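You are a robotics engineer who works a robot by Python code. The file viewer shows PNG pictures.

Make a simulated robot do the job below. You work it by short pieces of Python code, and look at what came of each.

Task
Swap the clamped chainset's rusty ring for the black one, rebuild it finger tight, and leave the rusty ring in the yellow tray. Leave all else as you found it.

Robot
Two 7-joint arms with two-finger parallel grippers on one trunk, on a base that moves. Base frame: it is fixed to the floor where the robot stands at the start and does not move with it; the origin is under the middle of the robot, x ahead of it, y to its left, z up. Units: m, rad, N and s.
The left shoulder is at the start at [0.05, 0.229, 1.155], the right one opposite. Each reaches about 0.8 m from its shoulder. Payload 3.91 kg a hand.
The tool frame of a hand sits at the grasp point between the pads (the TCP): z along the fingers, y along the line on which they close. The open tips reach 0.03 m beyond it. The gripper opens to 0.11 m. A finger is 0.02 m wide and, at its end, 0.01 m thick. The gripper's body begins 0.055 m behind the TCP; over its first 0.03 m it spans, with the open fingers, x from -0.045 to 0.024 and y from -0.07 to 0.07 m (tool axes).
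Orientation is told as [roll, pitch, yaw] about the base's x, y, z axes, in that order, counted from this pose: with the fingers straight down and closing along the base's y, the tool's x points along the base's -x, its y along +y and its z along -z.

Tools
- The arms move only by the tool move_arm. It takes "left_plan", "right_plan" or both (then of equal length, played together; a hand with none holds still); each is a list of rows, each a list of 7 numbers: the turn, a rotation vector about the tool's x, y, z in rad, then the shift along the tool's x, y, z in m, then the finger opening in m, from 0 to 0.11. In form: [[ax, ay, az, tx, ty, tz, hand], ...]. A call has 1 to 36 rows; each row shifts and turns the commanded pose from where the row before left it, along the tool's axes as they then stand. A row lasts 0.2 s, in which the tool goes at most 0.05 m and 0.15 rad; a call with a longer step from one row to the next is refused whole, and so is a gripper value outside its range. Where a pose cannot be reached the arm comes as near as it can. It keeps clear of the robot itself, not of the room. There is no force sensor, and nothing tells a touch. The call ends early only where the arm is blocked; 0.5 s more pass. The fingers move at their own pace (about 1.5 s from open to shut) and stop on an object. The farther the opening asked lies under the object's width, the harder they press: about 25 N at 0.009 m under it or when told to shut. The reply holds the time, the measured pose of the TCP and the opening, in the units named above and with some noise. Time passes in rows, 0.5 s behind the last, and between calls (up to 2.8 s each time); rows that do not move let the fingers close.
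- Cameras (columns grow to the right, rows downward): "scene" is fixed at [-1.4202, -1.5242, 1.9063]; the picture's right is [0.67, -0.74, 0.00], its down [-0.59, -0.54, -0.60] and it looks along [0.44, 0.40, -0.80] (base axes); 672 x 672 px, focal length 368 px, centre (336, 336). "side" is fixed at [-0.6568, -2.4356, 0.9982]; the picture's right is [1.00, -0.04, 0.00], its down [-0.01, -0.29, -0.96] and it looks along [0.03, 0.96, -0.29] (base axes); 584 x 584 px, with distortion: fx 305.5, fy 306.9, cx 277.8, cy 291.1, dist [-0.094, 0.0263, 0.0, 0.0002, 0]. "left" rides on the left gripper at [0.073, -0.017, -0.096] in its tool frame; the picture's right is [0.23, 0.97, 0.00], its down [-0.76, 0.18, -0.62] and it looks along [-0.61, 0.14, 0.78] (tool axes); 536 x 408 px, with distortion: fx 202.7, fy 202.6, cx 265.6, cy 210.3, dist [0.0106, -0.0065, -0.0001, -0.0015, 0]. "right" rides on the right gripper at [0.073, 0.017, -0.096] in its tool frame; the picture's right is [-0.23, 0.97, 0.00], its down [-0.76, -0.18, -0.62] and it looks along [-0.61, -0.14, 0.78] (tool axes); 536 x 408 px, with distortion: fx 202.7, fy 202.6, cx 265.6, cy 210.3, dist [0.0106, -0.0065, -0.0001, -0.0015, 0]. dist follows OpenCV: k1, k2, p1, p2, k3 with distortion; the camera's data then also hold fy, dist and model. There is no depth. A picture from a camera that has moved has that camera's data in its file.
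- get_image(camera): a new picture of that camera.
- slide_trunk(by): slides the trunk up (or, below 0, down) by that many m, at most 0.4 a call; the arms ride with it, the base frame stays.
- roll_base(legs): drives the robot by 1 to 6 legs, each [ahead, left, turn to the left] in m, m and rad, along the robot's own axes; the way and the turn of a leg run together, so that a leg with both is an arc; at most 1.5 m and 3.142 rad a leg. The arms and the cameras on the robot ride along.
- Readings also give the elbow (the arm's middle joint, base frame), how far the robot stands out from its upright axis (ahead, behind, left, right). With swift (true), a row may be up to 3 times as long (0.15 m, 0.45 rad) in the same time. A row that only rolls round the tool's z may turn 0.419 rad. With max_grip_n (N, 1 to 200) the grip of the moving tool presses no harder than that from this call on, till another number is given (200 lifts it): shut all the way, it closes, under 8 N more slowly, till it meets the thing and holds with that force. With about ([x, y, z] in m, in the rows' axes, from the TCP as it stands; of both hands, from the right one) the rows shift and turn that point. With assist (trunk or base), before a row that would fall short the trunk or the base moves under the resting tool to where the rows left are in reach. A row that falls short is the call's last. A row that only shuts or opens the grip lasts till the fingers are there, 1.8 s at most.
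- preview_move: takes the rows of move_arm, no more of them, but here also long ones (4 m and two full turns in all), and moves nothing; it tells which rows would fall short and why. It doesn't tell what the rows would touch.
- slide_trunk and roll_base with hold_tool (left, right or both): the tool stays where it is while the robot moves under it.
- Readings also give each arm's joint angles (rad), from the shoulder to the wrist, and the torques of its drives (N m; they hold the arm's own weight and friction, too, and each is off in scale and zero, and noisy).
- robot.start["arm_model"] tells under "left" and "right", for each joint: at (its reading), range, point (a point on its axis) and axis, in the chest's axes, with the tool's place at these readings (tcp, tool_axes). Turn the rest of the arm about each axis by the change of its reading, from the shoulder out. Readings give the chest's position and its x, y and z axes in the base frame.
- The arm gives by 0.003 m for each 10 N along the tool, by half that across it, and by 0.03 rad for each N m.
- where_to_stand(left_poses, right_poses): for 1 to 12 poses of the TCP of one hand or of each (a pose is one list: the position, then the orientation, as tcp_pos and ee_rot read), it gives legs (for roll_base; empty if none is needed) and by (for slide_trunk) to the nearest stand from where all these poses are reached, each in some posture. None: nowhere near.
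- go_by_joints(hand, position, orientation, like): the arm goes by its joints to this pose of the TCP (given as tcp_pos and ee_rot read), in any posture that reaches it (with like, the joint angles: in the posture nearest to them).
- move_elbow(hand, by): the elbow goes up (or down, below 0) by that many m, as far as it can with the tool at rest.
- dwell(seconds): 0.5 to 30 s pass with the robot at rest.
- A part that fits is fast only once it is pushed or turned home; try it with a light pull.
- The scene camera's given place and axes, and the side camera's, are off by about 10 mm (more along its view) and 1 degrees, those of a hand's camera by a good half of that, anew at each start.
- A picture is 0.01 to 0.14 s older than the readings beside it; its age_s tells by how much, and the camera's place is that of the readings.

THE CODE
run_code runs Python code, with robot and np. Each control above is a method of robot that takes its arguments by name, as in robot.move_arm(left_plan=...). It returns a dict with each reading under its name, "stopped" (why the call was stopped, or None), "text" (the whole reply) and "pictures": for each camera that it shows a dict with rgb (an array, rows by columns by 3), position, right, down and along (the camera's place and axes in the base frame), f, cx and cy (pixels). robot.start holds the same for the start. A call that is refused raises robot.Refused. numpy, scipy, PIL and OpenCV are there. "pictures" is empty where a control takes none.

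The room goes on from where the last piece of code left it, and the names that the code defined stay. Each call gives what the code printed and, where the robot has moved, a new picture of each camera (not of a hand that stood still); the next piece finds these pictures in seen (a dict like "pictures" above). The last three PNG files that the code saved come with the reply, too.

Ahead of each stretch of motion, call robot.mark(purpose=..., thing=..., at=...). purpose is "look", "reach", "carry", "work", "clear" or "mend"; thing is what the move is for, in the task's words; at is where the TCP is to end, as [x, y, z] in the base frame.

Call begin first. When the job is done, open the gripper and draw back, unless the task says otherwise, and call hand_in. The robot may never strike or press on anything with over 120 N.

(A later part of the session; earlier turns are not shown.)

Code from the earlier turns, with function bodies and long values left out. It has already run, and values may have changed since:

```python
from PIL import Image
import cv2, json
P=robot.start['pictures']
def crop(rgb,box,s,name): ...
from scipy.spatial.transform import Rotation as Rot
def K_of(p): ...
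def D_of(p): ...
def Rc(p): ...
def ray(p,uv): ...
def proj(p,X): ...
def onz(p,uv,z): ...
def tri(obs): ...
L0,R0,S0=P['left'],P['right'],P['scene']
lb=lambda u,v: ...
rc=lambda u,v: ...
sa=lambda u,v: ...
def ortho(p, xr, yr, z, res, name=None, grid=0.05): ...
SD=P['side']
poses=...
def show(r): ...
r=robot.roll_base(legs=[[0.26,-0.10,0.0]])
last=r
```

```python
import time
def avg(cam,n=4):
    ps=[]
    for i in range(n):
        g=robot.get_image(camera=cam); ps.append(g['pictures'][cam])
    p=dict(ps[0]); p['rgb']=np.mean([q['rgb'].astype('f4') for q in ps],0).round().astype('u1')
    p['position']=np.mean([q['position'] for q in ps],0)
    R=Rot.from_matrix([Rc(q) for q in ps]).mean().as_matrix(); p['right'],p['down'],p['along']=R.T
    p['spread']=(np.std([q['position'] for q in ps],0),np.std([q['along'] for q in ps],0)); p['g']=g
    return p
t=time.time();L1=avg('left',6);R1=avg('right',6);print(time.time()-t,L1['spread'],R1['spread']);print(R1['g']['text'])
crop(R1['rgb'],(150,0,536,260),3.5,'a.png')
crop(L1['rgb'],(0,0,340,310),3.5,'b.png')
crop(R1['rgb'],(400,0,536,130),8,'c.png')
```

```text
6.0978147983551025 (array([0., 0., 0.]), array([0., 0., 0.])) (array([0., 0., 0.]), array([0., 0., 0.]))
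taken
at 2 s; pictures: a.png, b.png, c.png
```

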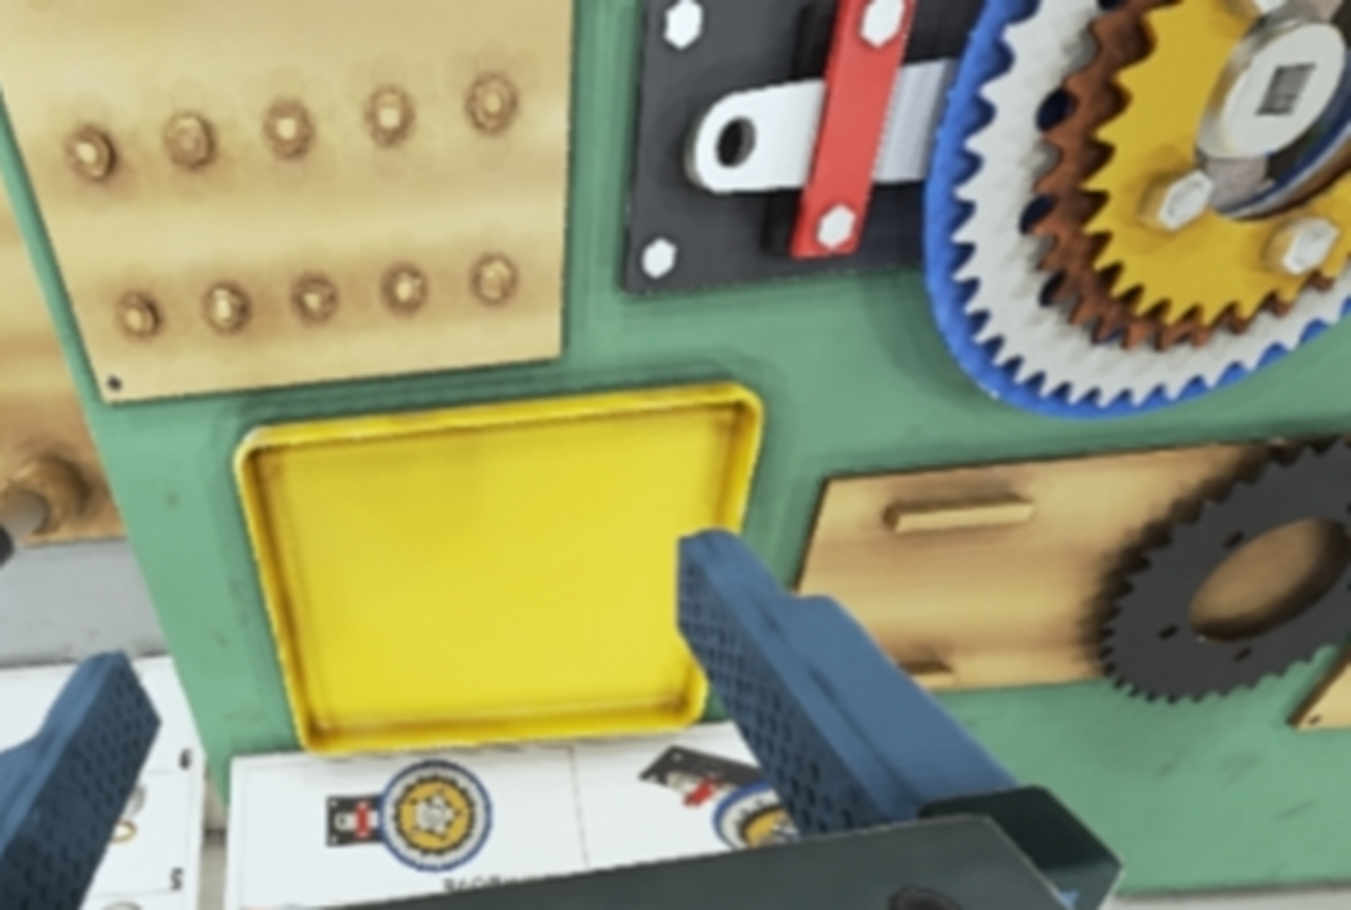

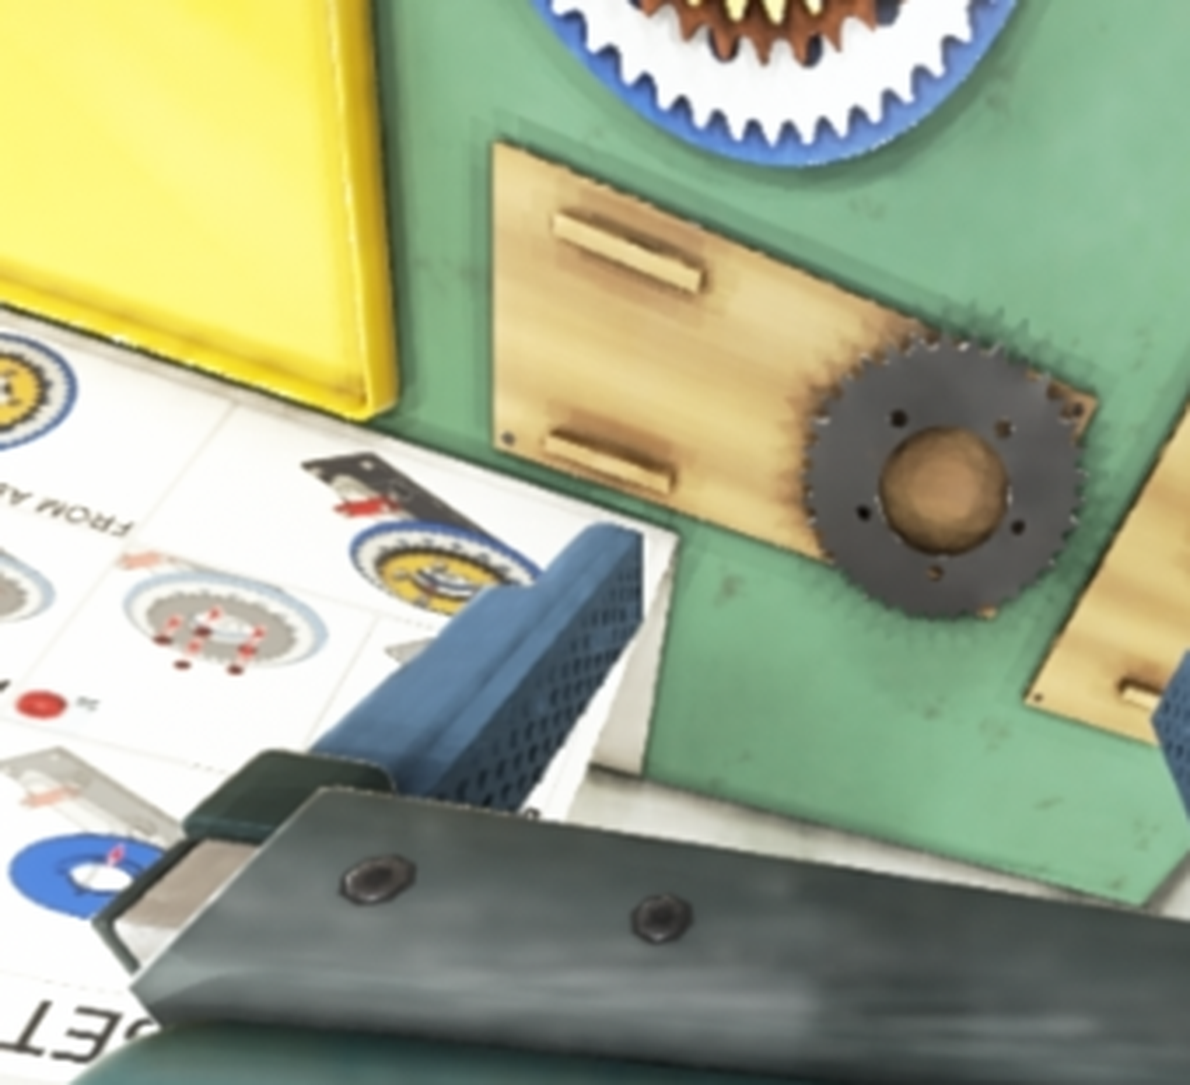

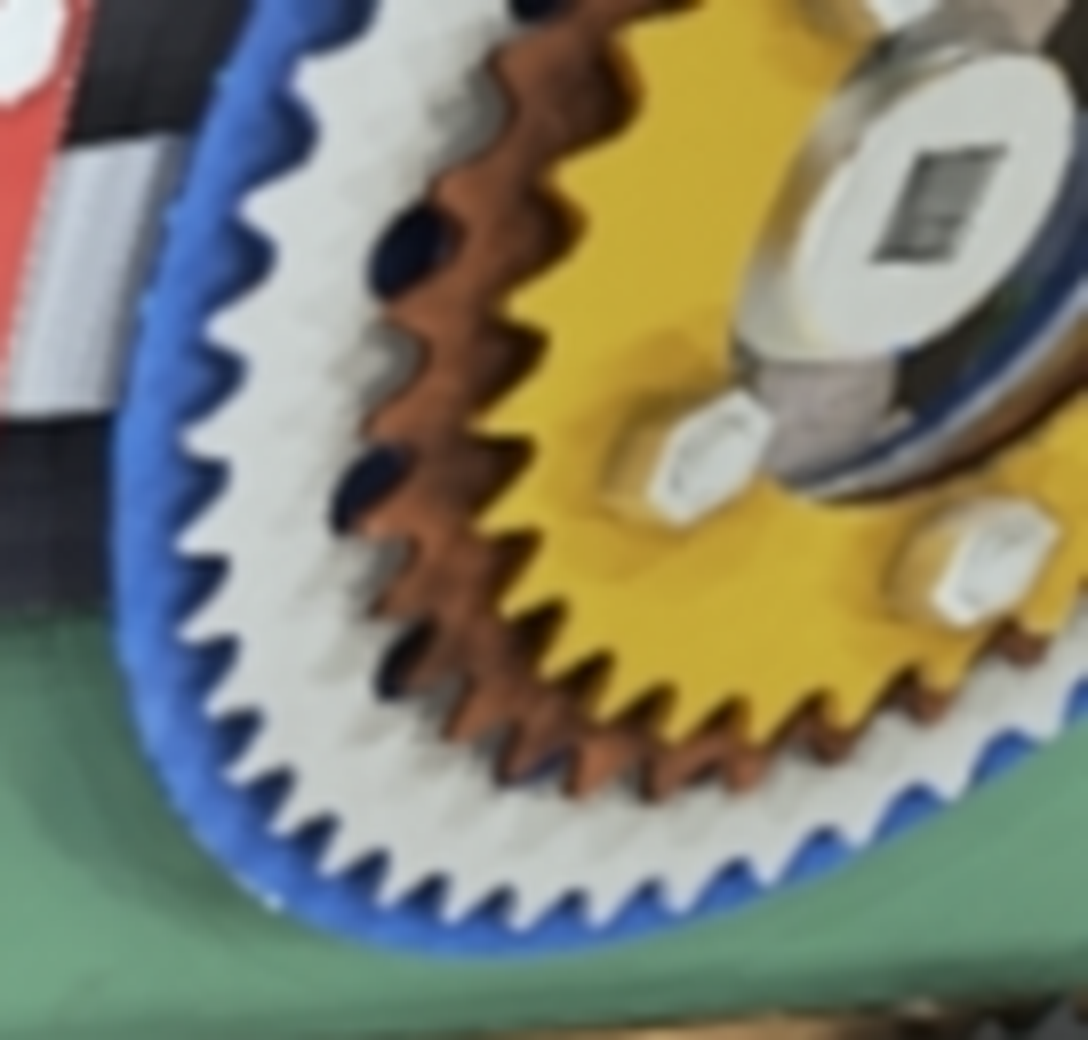

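```python
print(np.abs(robot.get_image(camera='left')['pictures']['left']['rgb'].astype(int)-L1['rgb']).mean())
ra=lambda u,v:(150+u/3.5-.5,v/3.5-.5); la=lambda u,v:(u/3.5-.5,v/3.5-.5)
for n,a,b in [('from above centre',(0,392),(436,816)),('rack corner',(494,142),(828,479)),('bar',(555,222),(893,519)),('bar',(702,283),(1033,508)),('hole',(899,418),(1233,539)),('hole',(864,512),(1168,632)),('hole',(936,572),(1243,654)),('cardline',(235,403),(572,750)),('pic',(303,463),(640,776)),('rack2',(1038,697),(1315,719))]:
    print(n,*tri([(L1,la(*a)),(R1,ra(*b))]))
def planeview(p,O,ex,ey,w,h,res):
    a,b=np.meshgrid(np.arange(0,w,res),np.arange(0,h,res))
    Pw=O+a[...,None]*ex+b[...,None]*ey
    uv=proj(p,Pw.reshape(-1,3)).reshape(a.shape+(2,)).astype('f4')
    return cv2.remap(p['rgb'],uv[...,0],uv[...,1],cv2.INTER_CUBIC)
th=np.radians(-7.3); ex=np.array([np.sin(th),-np.cos(th),0]); fw=np.array([np.cos(th),np.sin(th),0])
lean=np.radians(25); up=fw*np.sin(lean)+np.array([0,0,np.cos(lean)])
B=onz(L1,la(678,535),0.845);print(B)
O=B+up*0.36-ex*0.02
Image.fromarray(planeview(L1,O,ex,-up,0.46,0.38,0.0005)).save('a.png')
Image.fromarray(planeview(L0,O,ex,-up,0.46,0.38,0.0005)).save('b.png')
S1=avg('scene',4)
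src=np.float32([sa(668,143),sa(1007,248),sa(840,588),sa(517,462)]);dst=np.float32([[20,20],[1020,20],[1020,820],[20,820]])
Image.fromarray(cv2.warpPerspective(S0['rgb'],cv2.getPerspectiveTransform(src,dst),(1040,840),flags=cv2.INTER_LANCZOS4)).save('c.png')
```

```text
0.9947215515559458
from above centre [ 0.8721 -0.4254  0.8825] [[-1.4, 1.5], [0.3, -1.5]]
rack corner [ 0.7277 -0.2034  0.8512] [[0.1, -0.4], [-0.1, 0.3]]
bar [ 0.7487 -0.1766  0.8637] [[0.0, -0.0], [-0.0, 0.0]]
bar [ 0.7562 -0.1151  0.8667] [[0.0, -0.0], [-0.0, 0.0]]
hole [ 0.7901 -0.0207  0.8723] [[-0.3, 0.4], [0.3, -0.5]]
hole [ 0.84   -0.0294  0.8716] [[-0.4, 0.6], [0.3, -0.7]]
hole [0.8636 0.0149 0.8726] [[-0.3, 0.5], [0.3, -0.5]]
cardline [ 0.8613 -0.3378  0.8592] [[-0.3, 0.4], [0.1, -0.4]]
pic [ 0.8769 -0.3015  0.8755] [[-0.2, 0.3], [0.0, -0.3]]
rack2 [0.9423 0.1027 0.8548] [[-0.2, 0.3], [0.2, -0.4]]
[ 0.8869 -0.13    0.845 ]
at 2 s; pictures: a.png, b.png, c.png
```

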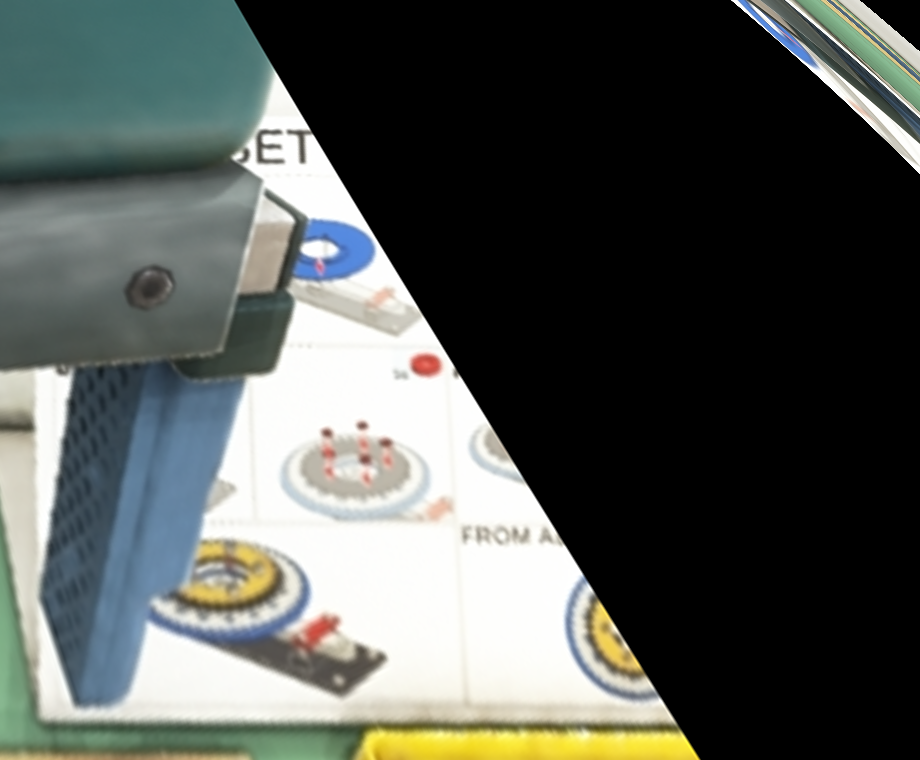

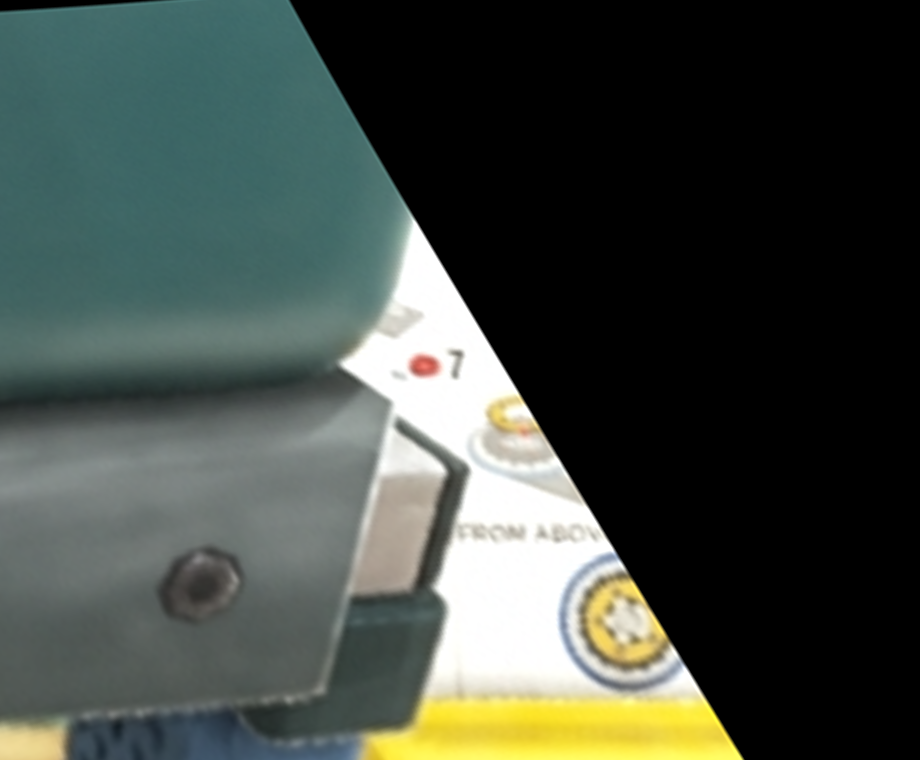

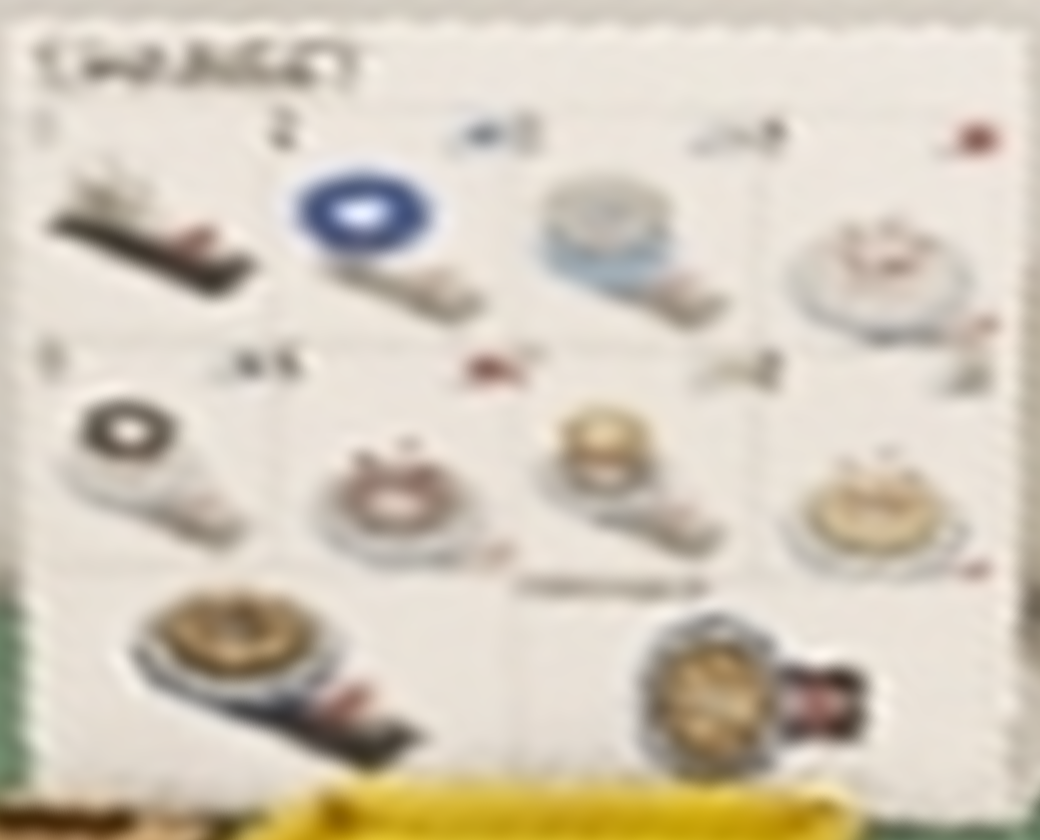

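```python
rcc=lambda u,v:(400+u/8-.5,v/8-.5)
print('nut',*tri([(L0,lb(397,440)),(R0,rc(770,366)),(R1,rcc(710,457))]))
print('hub',*tri([(L0,lb(497,403)),(R1,rcc(938,205))]))
for n,a,b in [('red1',(190,237),(882,20)),('red2',(217,355),(835,227)),('pl1',(114,163),(683,24)),('pl2',(152,311),(659,257))]:
    print(n,*tri([(L0,lb(*a)),(R1,ra(*b))]))
ortho(L0,(0.5,0.71),(-0.2,0.01),0.915,0.00022,'a.png',0.02);ortho(R1,(0.5,0.71),(-0.2,0.01),0.915,0.00022,'b.png',0.02);ortho(R1,(0.45,0.68),(-0.55,-0.28),0.865,0.00025,'c.png',0.02)
AM=robot.start['arm_model']
def fk(hand,q,chest,full=False):
    m=AM[hand];R=np.eye(3);t=np.zeros(3);pts=[];axs=[]
    for i in range(7):
        p=np.array(m['point'][i]);a=np.array(m['axis'][i]);a=a/np.linalg.norm(a)
        pts.append(R@p+t+chest);axs.append(R@a)
        Ri=Rot.from_rotvec(a*(q[i]-m['at'][i])).as_matrix()
        t=R@(p-Ri@p)+t;R=R@Ri
    P_=R@np.array(m['tcp'])+t+chest;Rt=R@np.array(m['tool_axes']).T
    return (P_,Rt,np.array(pts),np.array(axs)) if full else (P_,Rt)
print(fk('right',last['right_joint angles'],np.array(last['chest position'])))
```

```text
nut [ 0.6301 -0.139   0.917 ] [[-0.5, 0.3], [1.0, -0.1], [-1.8, 0.2]]
hub [ 0.6096 -0.1002  0.8978] [[-0.0, -0.1], [0.0, 0.2]]
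red1 [ 0.5671 -0.2235  0.888 ] [[-0.2, -0.5], [0.1, 0.7]]
red2 [ 0.6193 -0.2306  0.8881] [[-0.3, -0.7], [0.3, 1.0]]
pl1 [ 0.5534 -0.2735  0.8555] [[-0.5, -0.8], [0.3, 1.1]]
pl2 [ 0.6192 -0.2824  0.8561] [[-0.4, -0.9], [0.4, 1.1]]
(array([ 0.6396, -0.391 ,  1.1003]), array([[-1.    , -0.0009, -0.0002],
       [-0.0009,  1.    ,  0.001 ],
       [ 0.0002,  0.001 , -1.    ]]))
at 2 s; pictures: a.png, b.png, c.png
```

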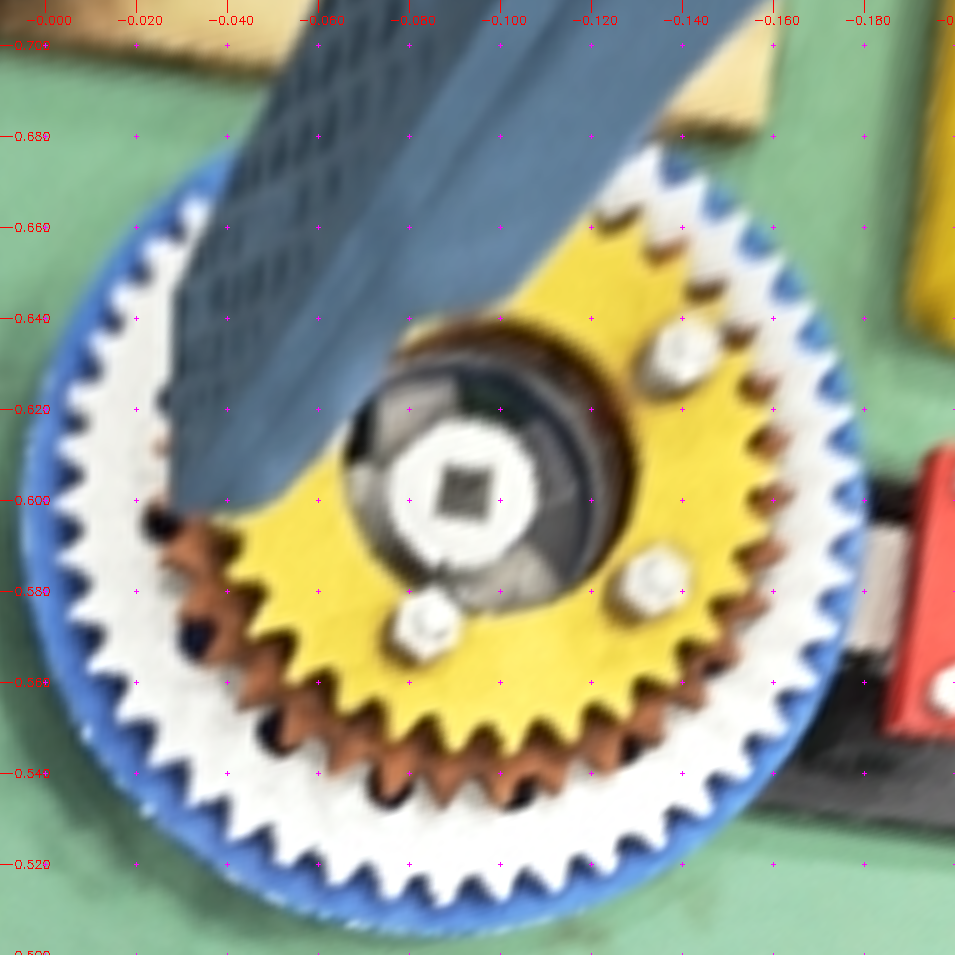

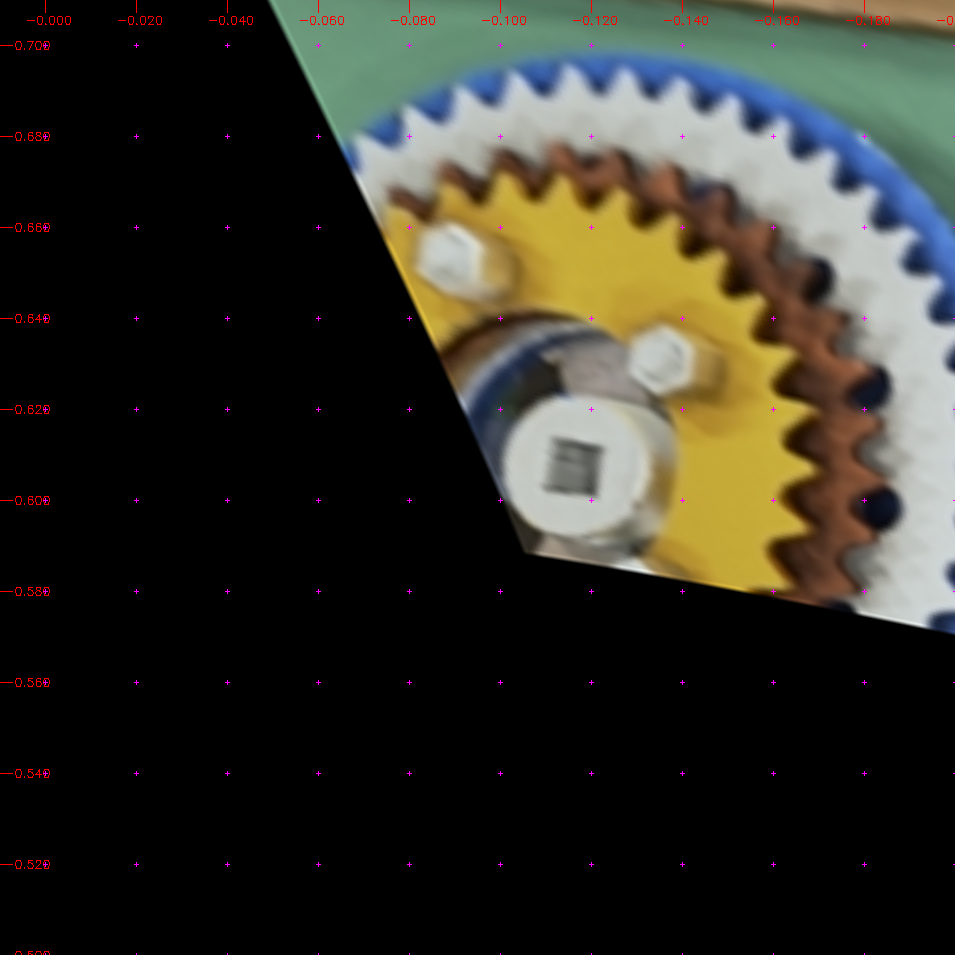

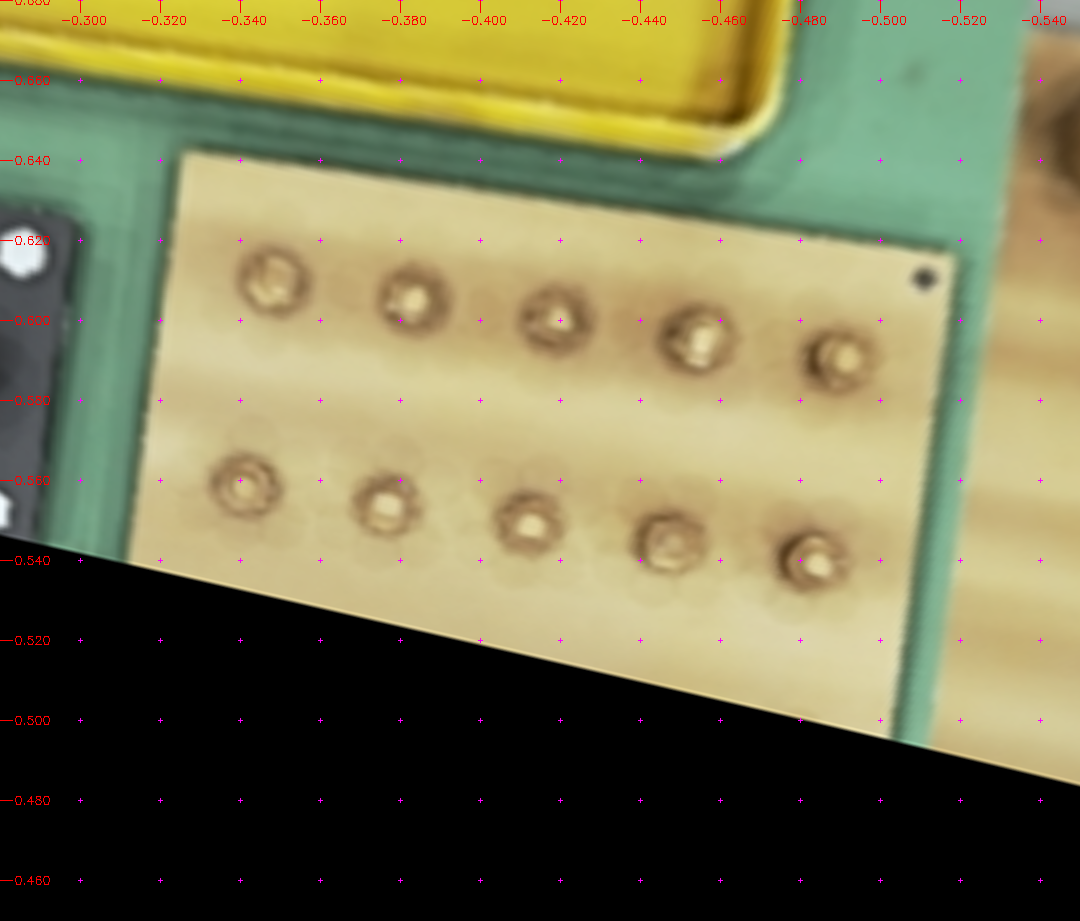

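```python
RD=np.diag([-1.,1,-1])
def RT(yaw,roll=0,pitch=0): return Rot.from_euler('xyz',[roll,pitch,yaw]).as_matrix()@RD
def meas(r,h): return np.array(r[h+'_tcp_pos']),Rot.from_euler('xyz',r[h+'_ee_rot']).as_matrix()@RD
# commanded state: x,y,z,yaw(unwrapped),grip
CMD={'right':np.array([0.6398,-0.3908,1.1002,0.0014,0.11]),'left':np.array([0.7680,-0.0092,1.1385,0.0016,0.11])}
def rows_to(cur,wps,v=0.04,w=0.15,wroll=0.40):
    rows=[];cur=np.array(cur,float)
    for wp in wps:
        opt={}
        if isinstance(wp[-1],dict): opt=wp[-1];wp=wp[:-1]
        tgt=np.array([c if a is None else a for a,c in zip(wp,cur)],float)
        d=tgt-cur;dist=np.linalg.norm(d[:3])
        ww=opt.get('w',wroll if dist<1e-9 else w)
        n=opt.get('n',max(1,int(np.ceil(max(dist/opt.get('v',v),abs(d[3])/ww)-1e-9))))
        for i in range(n):
            nx=cur+(tgt-cur)/(n-i)
            t=RT(cur[3]).T@(nx[:3]-cur[:3])
            g=tgt[4] if opt.get('gnow') else nx[4]
            rows.append([0.,0.,float(-(nx[3]-cur[3])),*map(float,t),float(np.clip(g,0,0.11))]);cur=nx
    return rows,cur
rows,_=rows_to(CMD['right'],[[0.582,-0.134,1.0,-4.4,0.03,{'n':30}]])
print(robot.preview_move(right_plan=rows))
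for yaw in(-4.8,-5.2,1.0,1.4):
    rows,_=rows_to(CMD['right'],[[0.582,-0.134,0.94,yaw,0.03,{'n':36}]])
    print(yaw,robot.preview_move(right_plan=rows)['text'])
rows,_=rows_to(CMD['right'],[[0.582,-0.134,0.94,-1,0.03,{'n':10}],[None,None,0.9405,-1.4,None,{'n':1}]])
print(robot.preview_move(right_plan=rows)['text'])
```

```text
{'stopped': None, 'text': 'right hand would fall short: row 25, 26, 27, 28, 29, 30 (row 25: joint 1, 2 at its end (1 is at the shoulder); short by 0.011 m and 0.14 rad; another posture of the arm reaches the last pose; with assist the robot looks for a place from which the rows are in reach)', 'right hand would fall short': 'row 25, 26, 27, 28, 29, 30 (row 25: joint 1, 2 at its end (1 is at the shoulder); short by 0.011 m and 0.14 rad; another posture of the arm reaches the last pose; with assist the robot looks for a place from which the rows are in reach)', 'pictures': {}}
-4.8 right hand would fall short: row 28, 29, 30, 31, 32, 33, 34, 35, 36 (row 28: joint 1, 2 at its end (1 is at the shoulder); short by 0.008 m and 0.105 rad; another posture of the arm reaches the last pose; with assist the robot looks for a place from which the rows are in reach)
-5.2 right hand would fall short: row 28, 29, 30, 31, 32, 33, 34, 35, 36 (row 28: joint 1, 2 at its end (1 is at the shoulder); short by 0.007 m and 0.105 rad; another posture of the arm reaches the last pose; with assist the robot looks for a place from which the rows are in reach)
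1.0 right hand would fall short: row 28, 29, 30, 31, 32, 33, 34, 35, 36 (row 28: joint 1, 2 at its end (1 is at the shoulder); short by 0.008 m and 0.017 rad; another posture of the arm reaches the last pose; with assist the robot looks for a place from which the rows are in reach)
1.4 right hand would fall short: row 28, 29, 30, 31, 32, 33, 34, 35, 36 (row 28: joint 1, 2 at its end (1 is at the shoulder); short by 0.008 m and 0.035 rad; another posture of the arm reaches the last pose; with assist the robot looks for a place from which the rows are in reach)
right hand would fall short: row 8, 9, 10, 11 (row 8: joint 1, 2 at its end (1 is at the shoulder); short by 0.014 m and 0.035 rad; another posture of the arm reaches the last pose; with assist the robot looks for a place from which the rows are in reach)
at 2 s; pictures: scene, side
```

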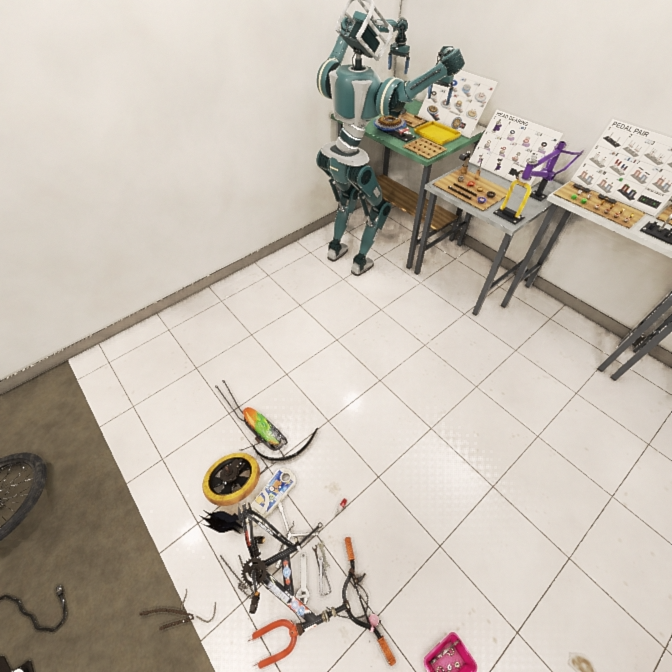

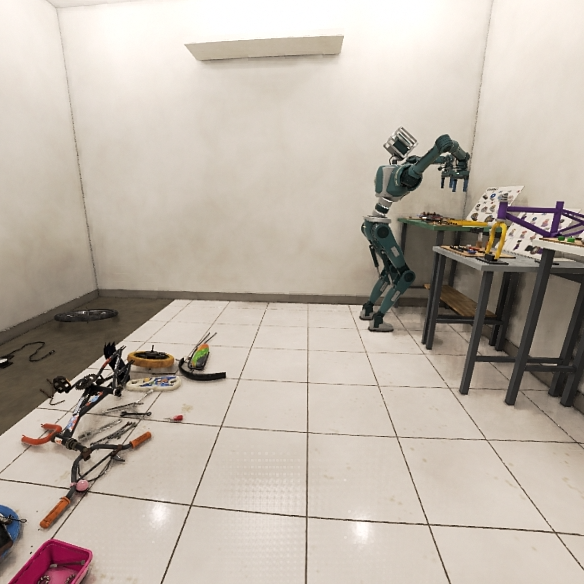

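```python
from scipy.optimize import least_squares
CH=np.array([0.2577,-0.0998,1.155])
def ik(hand,pos,yaw,q0,chest=CH,wreg=0.01,free7=True):
    rg=np.array(AM[hand]['range'])
    def f(q):
        p,R=fk(hand,q,chest)
        e=Rot.from_matrix(R@RT(yaw).T).as_rotvec()
        if free7: e=R[:,2]-np.array([0,0,-1])
        return np.r_[(p-pos)*100,e*20,(q-q0)*wreg]
    s=least_squares(f,np.clip(q0,rg[:,0]+1e-3,rg[:,1]-1e-3),bounds=(rg[:,0],rg[:,1]))
    return s.x,np.linalg.norm(s.fun[:6])
def yaw_of(R): return np.arctan2(-R[1,0],-R[0,0])
keys={'nutA':(0.582,-0.134,0.94),'nutfar':(0.617,-0.056,0.94),'nutup':(0.573,-0.084,0.99),'peg1':(0.61,-0.348,0.9),'peg2':(0.54,-0.48,0.9),'peg3':(0.558,-0.34,0.9),'rack':(0.79,-0.19,0.9),'tray':(0.75,-0.37,0.9),'black':(0.78,-0.02,0.9)}
for q0 in ([1.6,0.6,1.5,1.7,1.0,1.3,0],[1.6,0.6,-1.5,1.7,-1.0,1.3,0],[1.6,0.6,-1.5,1.7,1.0,-1.3,0],[1.6,0.6,-1.5,1.7,1.0,1.3,0],last['right_joint angles']):
    print(q0)
    for k,p in keys.items():
        q,e=ik('right',np.array(p),0,np.array(q0,float))
        P_,R,pts,ax=fk('right',q,CH,True)
        print('  ',k,np.round(q,2),round(e,3),'elbow',np.round(pts[3],2),'yaw',round(yaw_of(R),2))
```

```text
[1.6, 0.6, 1.5, 1.7, 1.0, 1.3, 0]
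   nutA [ 2.22 -0.4   2.57  2.22  1.45  1.35  3.  ] 20.438 elbow [ 0.55 -0.22  1.32] yaw -1.27
   nutfar [ 1.44 -0.4   2.57  0.03  0.86  1.96  3.  ] 18.817 elbow [ 0.59 -0.22  1.1 ] yaw 0.68
   nutup [ 2.42 -0.4   2.57  2.42  1.42  1.42  3.  ] 24.382 elbow [ 0.51 -0.22  1.36] yaw -1.32
   peg1 [ 2.2  -0.4   2.57  2.15  1.36  0.85 -1.91] 4.275 elbow [ 0.55 -0.22  1.31] yaw -2.59
   peg2 [ 1.9  -0.4   2.13  2.3   1.62  1.05 -0.  ] 0.0 elbow [ 0.59 -0.22  1.24] yaw 1.31
   peg3 [ 2.23 -0.4   2.57  2.36  1.54  0.85  3.  ] 4.968 elbow [ 0.55 -0.22  1.32] yaw -1.48
   rack [ 1.73 -0.4   2.57  0.7   0.75  1.38  3.  ] 6.603 elbow [ 0.6  -0.22  1.19] yaw 0.1
   tray [ 2.06 -0.4   2.55  1.62  1.01  0.86 -0.  ] 0.0 elbow [ 0.57 -0.22  1.28] yaw 2.37
   black [ 1.45 -0.4   2.57  0.03  0.79  1.56  3.  ] 8.374 elbow [ 0.59 -0.22  1.1 ] yaw 0.52
[1.6, 0.6, -1.5, 1.7, -1.0, 1.3, 0]
   nutA [ 1.68  0.39 -1.77  2.1  -1.56  1.39 -0.  ] 0.0 elbow [ 0.6  -0.43  1.18] yaw -1.44
   nutfar [ 1.7   0.13 -1.78  1.79 -1.49  1.36  0.  ] 0.0 elbow [ 0.62 -0.35  1.19] yaw -1.51
   nutup [ 1.79  0.23 -1.68  2.01 -1.4   1.43 -0.  ] 0.0 elbow [ 0.61 -0.38  1.22] yaw -1.39
   peg1 [ 1.53  1.13 -1.76  2.21 -1.72  1.4  -0.  ] 0.0 elbow [ 0.46 -0.6   1.14] yaw -2.05
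   peg2 [ 1.4   1.68 -1.66  2.3  -1.74  1.36 -0.  ] 0.0 elbow [ 0.29 -0.64  1.16] yaw -2.5
   peg3 [ 1.49  1.2  -1.76  2.4  -1.79  1.41 -0.  ] 0.0 elbow [ 0.44 -0.61  1.14] yaw -1.92
   rack [ 1.61  0.35 -1.84  1.32 -1.47  1.33  0.  ] 0.0 elbow [ 0.61 -0.42  1.16] yaw -2.19
   tray [ 1.59  0.87 -1.81  1.62 -1.57  1.35 -0.  ] 0.0 elbow [ 0.52 -0.55  1.16] yaw -2.39
   black [ 1.58 -0.16 -1.85  0.89 -1.39  1.35  0.  ] 0.0 elbow [ 0.61 -0.26  1.15] yaw -2.12
[1.6, 0.6, -1.5, 1.7, 1.0, -1.3, 0]
   nutA [ 1.5   0.41 -1.59  2.1   1.49 -1.56  0.  ] 0.0 elbow [ 0.6  -0.43  1.13] yaw 1.7
   nutfar [ 1.47  0.15 -1.56  1.79  1.48 -1.59 -0.  ] 0.0 elbow [ 0.62 -0.36  1.13] yaw 1.63
   nutup [ 1.59  0.23 -1.5   2.01  1.61 -1.63  0.  ] 0.0 elbow [ 0.61 -0.38  1.16] yaw 1.77
   peg1 [ 1.43  1.14 -1.65  2.21  1.4  -1.44  0.  ] 0.0 elbow [ 0.45 -0.6   1.13] yaw 1.09
   peg2 [ 1.42  1.68 -1.69  2.3   1.4  -1.36  0.  ] 0.0 elbow [ 0.29 -0.64  1.15] yaw 0.64
   peg3 [ 1.43  1.2  -1.69  2.4   1.35 -1.44  0.  ] 0.0 elbow [ 0.44 -0.61  1.13] yaw 1.21
   rack [ 1.38  0.37 -1.49  1.32  1.4  -1.54 -0.  ] 0.0 elbow [ 0.6  -0.42  1.1 ] yaw 0.95
   tray [ 1.4   0.89 -1.53  1.62  1.46 -1.48  0.  ] 0.0 elbow [ 0.52 -0.56  1.12] yaw 0.74
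   black [ 1.37 -0.14 -1.45  0.89  1.32 -1.56 -0.  ] 0.0 elbow [ 0.61 -0.27  1.1 ] yaw 1.02
[1.6, 0.6, -1.5, 1.7, 1.0, 1.3, 0]
   nutA [ 2.55 -0.24 -2.57  2.1  -0.32  0.44 -0.  ] 0.0 elbow [ 0.49 -0.24  1.39] yaw -2.24
   nutfar [ 2.47 -0.4  -2.52  1.79 -0.19  0.61 -0.  ] 0.0 elbow [ 0.49 -0.2   1.37] yaw -2.27
   nutup [ 2.77 -0.38 -2.48  2.01  0.08  0.62 -0.  ] 0.0 elbow [ 0.43 -0.2   1.41] yaw -2.47
   peg1 [ 1.73  1.1  -1.99  2.21 -1.68  1.3  -0.  ] 0.0 elbow [ 0.46 -0.6   1.17] yaw -2.03
   peg2 [ 1.36  1.68 -1.63  2.3  -1.74  1.36 -0.  ] 0.0 elbow [ 0.29 -0.64  1.16] yaw -2.5
   peg3 [ 1.61  1.19 -1.89  2.4  -1.77  1.37 -0.  ] 0.0 elbow [ 0.44 -0.61  1.15] yaw -1.91
   rack [ 1.99  0.07 -2.57  1.32 -0.73  0.89 -0.  ] 0.0 elbow [ 0.6  -0.34  1.27] yaw -2.43
   tray [ 2.07  0.62 -2.57  1.62 -1.11  0.92 -0.  ] 0.0 elbow [ 0.54 -0.5   1.26] yaw -2.51
   black [ 1.87 -0.37 -2.57  0.89 -0.52  1.05  0.  ] 0.0 elbow [ 0.58 -0.21  1.22] yaw -2.34
[-0.374, 2.251, 0.532, 1.998, -0.969, 1.374, -2.468]
   nutA [-1.15  2.57  1.1   2.26 -1.45  1.   -3.  ] 5.402 elbow [ 0.56 -0.48  1.26] yaw 1.44
   nutfar [-1.15  2.57  1.12  2.19 -1.43  0.86 -3.  ] 11.387 elbow [ 0.56 -0.48  1.26] yaw 1.38
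   nutup [-1.15  2.57  1.28  2.26 -1.35  1.06 -3.  ] 7.843 elbow [ 0.56 -0.48  1.26] yaw 1.46
   peg1 [-0.89  2.33  0.48  2.21 -1.48  0.88 -2.47] 0.0 elbow [ 0.49 -0.55  1.28] yaw 0.44
   peg2 [-0.22  2.1  -0.35  2.3  -1.52  0.8  -2.47] 0.0 elbow [ 0.36 -0.6   1.3 ] yaw 0.0
   peg3 [-0.86  2.26  0.47  2.4  -1.64  0.91 -2.47] 0.0 elbow [ 0.47 -0.56  1.27] yaw 0.62
   rack [-1.15  2.57  0.87  1.75 -1.3   0.83 -3.  ] 8.44 elbow [ 0.56 -0.48  1.25] yaw 0.85
   tray [-1.07  2.53  0.56  1.62 -1.09  0.91 -2.47] 0.0 elbow [ 0.54 -0.5   1.27] yaw -0.04
   black [-1.15  2.57  0.99  1.93 -1.4   0.65 -3.  ] 18.989 elbow [ 0.56 -0.48  1.25] yaw 1.09
at 2 s; pictures: none, as the robot has not moved
```

```python
qa=np.array(last['right_joint angles'])
qb,e=ik('right',np.array([0.60,-0.22,1.06]),-1.6,np.array([1.85,0.55,-1.7,2.1,-1.4,1.4,0]),free7=False)
print(qb,e)
for s in np.linspace(0,1,9):
    p,R,pts,ax=fk('right',qa+(qb-qa)*s,CH,True);print(round(s,2),p,R[:,2],pts[3])
```

```text
[ 1.9488  0.7054 -1.6406  2.1477 -1.2341  1.5632 -0.1103] 1.6621775724887955e-06
0.0 [ 0.6396 -0.391   1.1001] [-0.0002  0.001  -1.    ] [ 0.3978 -0.5635  1.3375]
0.12 [ 0.6207 -0.4484  1.1027] [ 0.0601  0.1044 -0.9927] [ 0.3394 -0.6004  1.3024]
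0.25 [ 0.6061 -0.4674  1.0847] [ 0.0973  0.2497 -0.9634] [ 0.3089 -0.6256  1.2467]
0.38 [ 0.6052 -0.4487  1.0615] [ 0.0976  0.3981 -0.9121] [ 0.3124 -0.6378  1.1866]
0.5 [ 0.6134 -0.4009  1.0475] [ 0.0501  0.5051 -0.8616] [ 0.3474 -0.6365  1.1394]
0.62 [ 0.6195 -0.3385  1.0469] [-0.0304  0.5313 -0.8466] [ 0.4035 -0.6221  1.1189]
0.75 [ 0.616  -0.2782  1.0534] [-0.0984  0.4529 -0.8861] [ 0.4649 -0.5957  1.132 ]
0.88 [ 0.6059 -0.2353  1.0582] [-0.0979  0.2684 -0.9583] [ 0.5149 -0.5592  1.1773]
1.0 [ 0.6  -0.22  1.06] [ 0. -0. -1.] [ 0.5396 -0.5146  1.2456]
at 2 s; pictures: none, as the robot has not moved
```

```python
VIEWS={}
def view(name,h='right',n=2):
    p=avg(h,n); p['hand']=h; p['r']=last; VIEWS[name]=p; return p
robot.mark(purpose='reach',thing='first nut of the chainset',at=[0.60,-0.22,1.06])
last=robot.go_by_joints(hand='right',position=[0.60,-0.22,1.06],orientation=[0,0,-1.6],like=qb.tolist())
print(last['text'])
CMD['right']=np.array([0.60,-0.22,1.06,-1.6,0.11])
R2=view('R2'); print({k:v for k,v in R2.items() if k in('position','right','down','along')})
crop(R2['rgb'],(100,0,536,260),3,'a.png')
```

```text
clock: 7.1
left_tcp_pos: [0.7694, -0.0074, 1.1384]
left_ee_rot: [0.002, 0.0, 0.003]
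left_grip_width: 0.1098
left_joint angles: [2.183, 0.309, -1.981, 1.292, -0.962, 1.562, -2.285]
left_joint torques: [15.97, 0.72, 6.63, -2.6, -0.17, 0.15, -0.16]
left_elbow: [0.5591, 0.2068, 1.3189]
right_tcp_pos: [0.6, -0.2193, 1.0607]
right_ee_rot: [-0.002, -0.003, -1.601]
right_grip_width: 0.1099
right_joint angles: [1.918, 0.707, -1.6, 2.15, -1.243, 1.593, -0.099]
right_joint torques: [10.75, -0.49, 5.23, -2.18, 0.07, -0.04, -0.08]
right_elbow: [0.5456, -0.5162, 1.2395]
trunk travel left (down, up): [-0.375, 0.128]
robot x, y, heading: [0.2566, -0.0993, 0.006]
stands out: [0.558, 0.295, 0.379, 0.473]
chest position: [0.2593, -0.0994, 1.1531]
chest axes: [[1.0, 0.0015, 0.0001], [-0.0015, 1.0, -0.0002], [-0.0001, 0.0002, 1.0]]
{'position': array([ 0.6199, -0.1476,  1.1551]), 'right': array([ 0.967 , -0.2549,  0.0006]), 'down': array([-0.1992, -0.754 ,  0.6259]), 'along': array([-0.159 , -0.6053, -0.7799])}
at 7 s; pictures: scene, right, side, a.png
```

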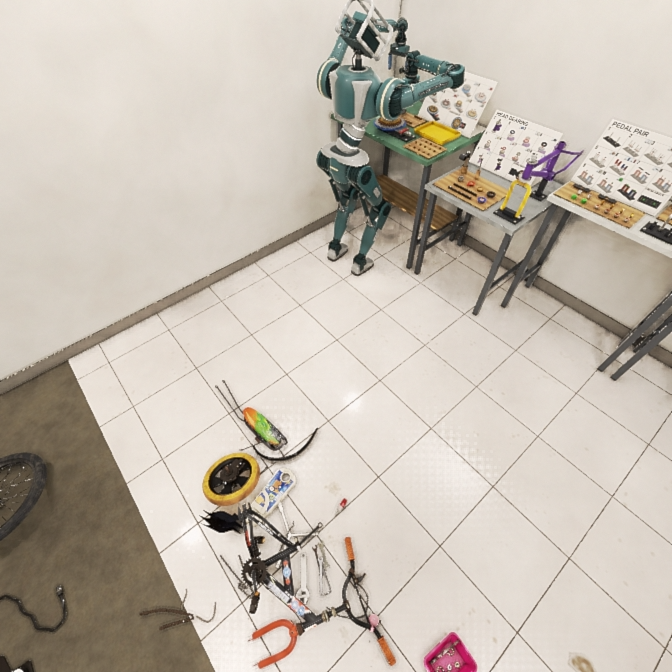

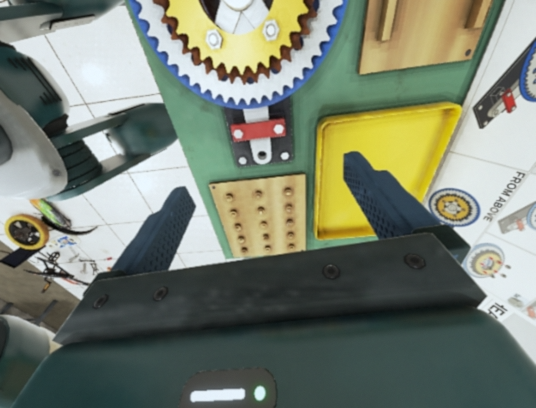

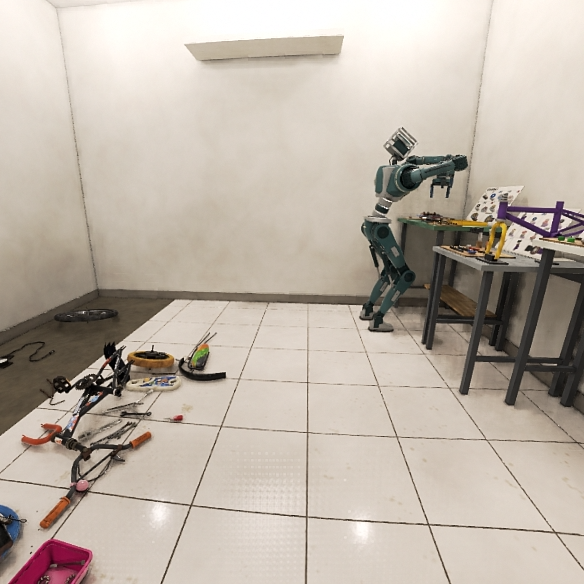

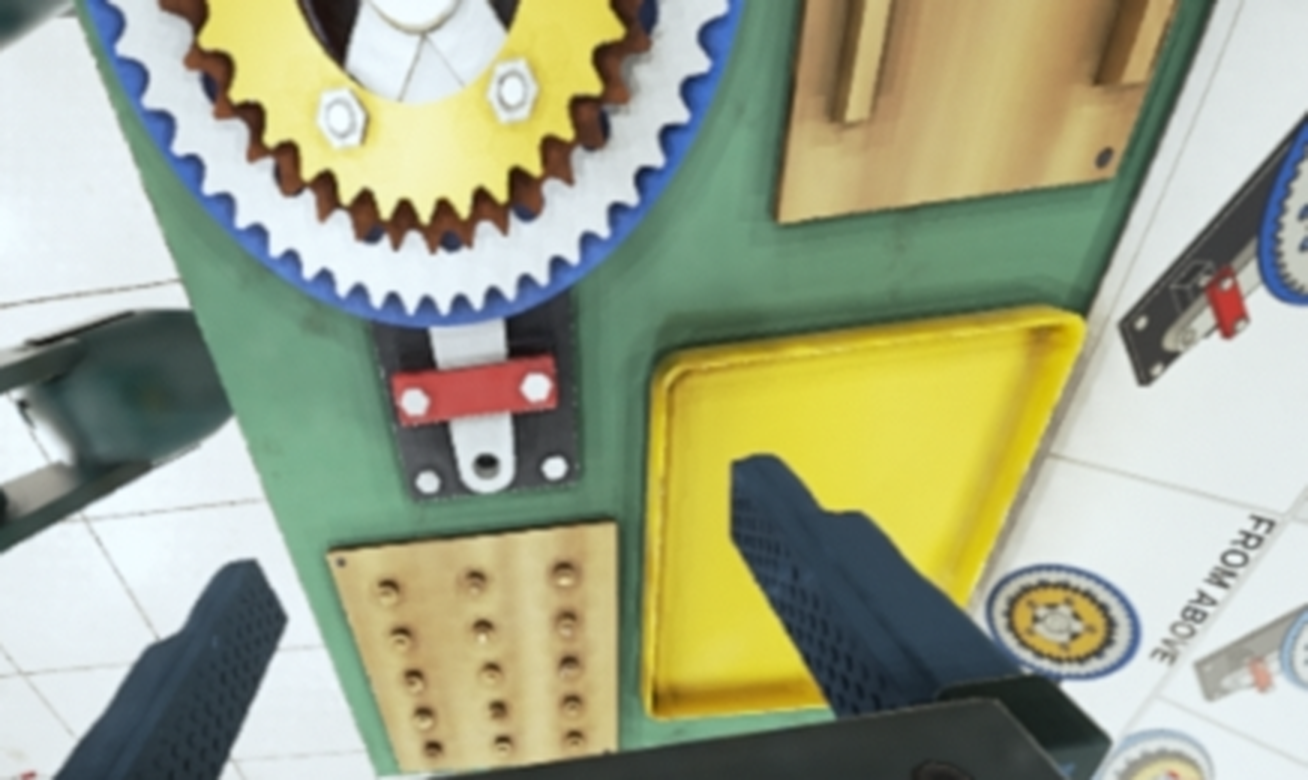

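```python
R0['r']=robot.start;R0['hand']='right';L0['r']=robot.start;L0['hand']='left'
R1['r']=r;R1['hand']='right';L1['r']=r;L1['hand']='left'
VIEWS.update(R0=R0,R1=R1,L0=L0,L1=L1)
for k,p in VIEWS.items():
    t,R=meas(p['r'],p['hand'])
    print(k,R.T@(p['position']-t),Rot.from_matrix(R.T@Rc(p)).as_rotvec())
print(R2['g'].keys())
print(seen['right']['position'],seen['right']['along'])
im=Image.open('/workdir/runs/start0/a.png');import os;print(os.listdir('.'))
```

```text
R2 [ 0.072   0.0175 -0.0947] [-0.4804 -0.601   1.7226]
R0 [ 0.0723  0.0176 -0.0958] [-0.48   -0.6039  1.7242]
R1 [ 0.0711  0.0156 -0.0946] [-0.479  -0.6029  1.7238]
L0 [ 0.072  -0.016  -0.0967] [-0.5661 -0.4507  1.2863]
L1 [ 0.0739 -0.0188 -0.0963] [-0.5665 -0.4525  1.2887]
dict_keys(['stopped', 'text', 'taken', 'pictures'])
[ 0.6199 -0.1476  1.1551] [-0.159  -0.6053 -0.7799]
['now.json', '.link', '.new', 'a.png', '.mark', 'c.png', '.shown', 'printed.txt', 'pics', 'b.png']
at 7 s; pictures: none, as the robot has not moved
```

```python
LOG=[]
def go(wps,h='right',other=None,quiet=False,**kw):
    global last
    rk={k:kw.pop(k) for k in('v','w','wroll') if k in kw}
    rows,end=rows_to(CMD[h],wps,**rk)
    plan={h+'_plan':rows}
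    if other:
        o='left' if h=='right' else 'right'
        rows2,end2=rows_to(CMD[o],[other+[{'n':len(rows)}]]);plan[o+'_plan']=rows2
    last=robot.move_arm(**plan,**kw)
    CMD[h]=end
    if other: CMD[o]=end2
    LOG.append((end.copy(),{k:v for k,v in last.items() if k!='pictures'}))
    if not quiet or last['stopped']: st(h,len(rows))
    if last['stopped']: raise RuntimeError('stopped: '+str(last['stopped'])+'\n'+last['text'])
    return last
CAMT={'right':np.array([0.073,0.017,-0.096]),'left':np.array([0.073,-0.017,-0.096])}
CAMR={'right':Rot.from_rotvec([-0.4798,-0.6027,1.7236]).as_matrix(),'left':Rot.from_rotvec([-0.5663,-0.4516,1.2875]).as_matrix()}
def tool_of(p,h='right'):
    R=Rot.from_matrix(Rc(p)).as_matrix()@CAMR[h].T
    return p['position']-R@CAMT[h],R
def st(h='right',n=0):
    s=''
    if h in last['pictures']:
        t,R=tool_of(last['pictures'][h],h)
        s='camTCP-cmd mm %s rot mrad %s'%(np.round((t-CMD[h][:3])*1e3,1),np.round(Rot.from_matrix(R@RT(CMD[h][3]).T).as_rotvec()*1e3,1))
    print('t',last['clock'],'rows',n,'cmd',CMD[h],'grip',last[h+'_grip_width'],s,'\n   q',last[h+'_joint angles'],'tau',last[h+'_joint torques'])
robot.mark(purpose='reach',thing='first nut of the chainset',at=[0.59,-0.155,1.02])
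go([[0.59,-0.155,1.02,-3.0,0.045]],other=[0.83,0.13,1.20,None,None])
print(last['text'])
R3=view('R3')
crop(R3['rgb'],(0,0,536,260),2.5,'a.png')
```

```text
t 9.6 rows 10 cmd [ 0.59  -0.155  1.02  -3.     0.045] grip 0.045  
   q [1.965, 0.466, -1.766, 2.114, -1.279, 1.384, 1.447] tau [11.31, 0.25, 4.52, -1.78, -0.11, -0.07, -0.1]
clock: 9.6
left_tcp_pos: [0.8311, 0.1299, 1.2]
left_ee_rot: [0.0, 0.002, 0.003]
left_grip_width: 0.1098
left_joint angles: [2.157, 0.386, -1.983, 0.845, -1.054, 1.806, -2.733]
left_joint torques: [17.1, -1.79, 5.28, -1.82, -0.27, 0.07, -0.13]
left_elbow: [0.5596, 0.2281, 1.3123]
right_tcp_pos: [0.5905, -0.1531, 1.02]
right_ee_rot: [0.002, 0.006, -3.001]
right_grip_width: 0.045
right_joint angles: [1.965, 0.466, -1.766, 2.114, -1.279, 1.384, 1.447]
right_joint torques: [11.31, 0.25, 4.52, -1.78, -0.11, -0.07, -0.1]
right_elbow: [0.5751, -0.4509, 1.259]
left joints allow a turn about the tool's z of: [0.175, -5.76]
right joints allow a turn about the tool's z of: [2.269, -4.363]
trunk travel left (down, up): [-0.375, 0.128]
robot x, y, heading: [0.2566, -0.0993, 0.006]
stands out: [0.617, 0.295, 0.398, 0.411]
chest position: [0.2605, -0.1001, 1.1546]
chest axes: [[1.0, 0.0015, 0.0], [-0.0015, 1.0, 0.0], [0.0, 0.0, 1.0]]
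at 10 s; pictures: scene, right, left, side, a.png
```

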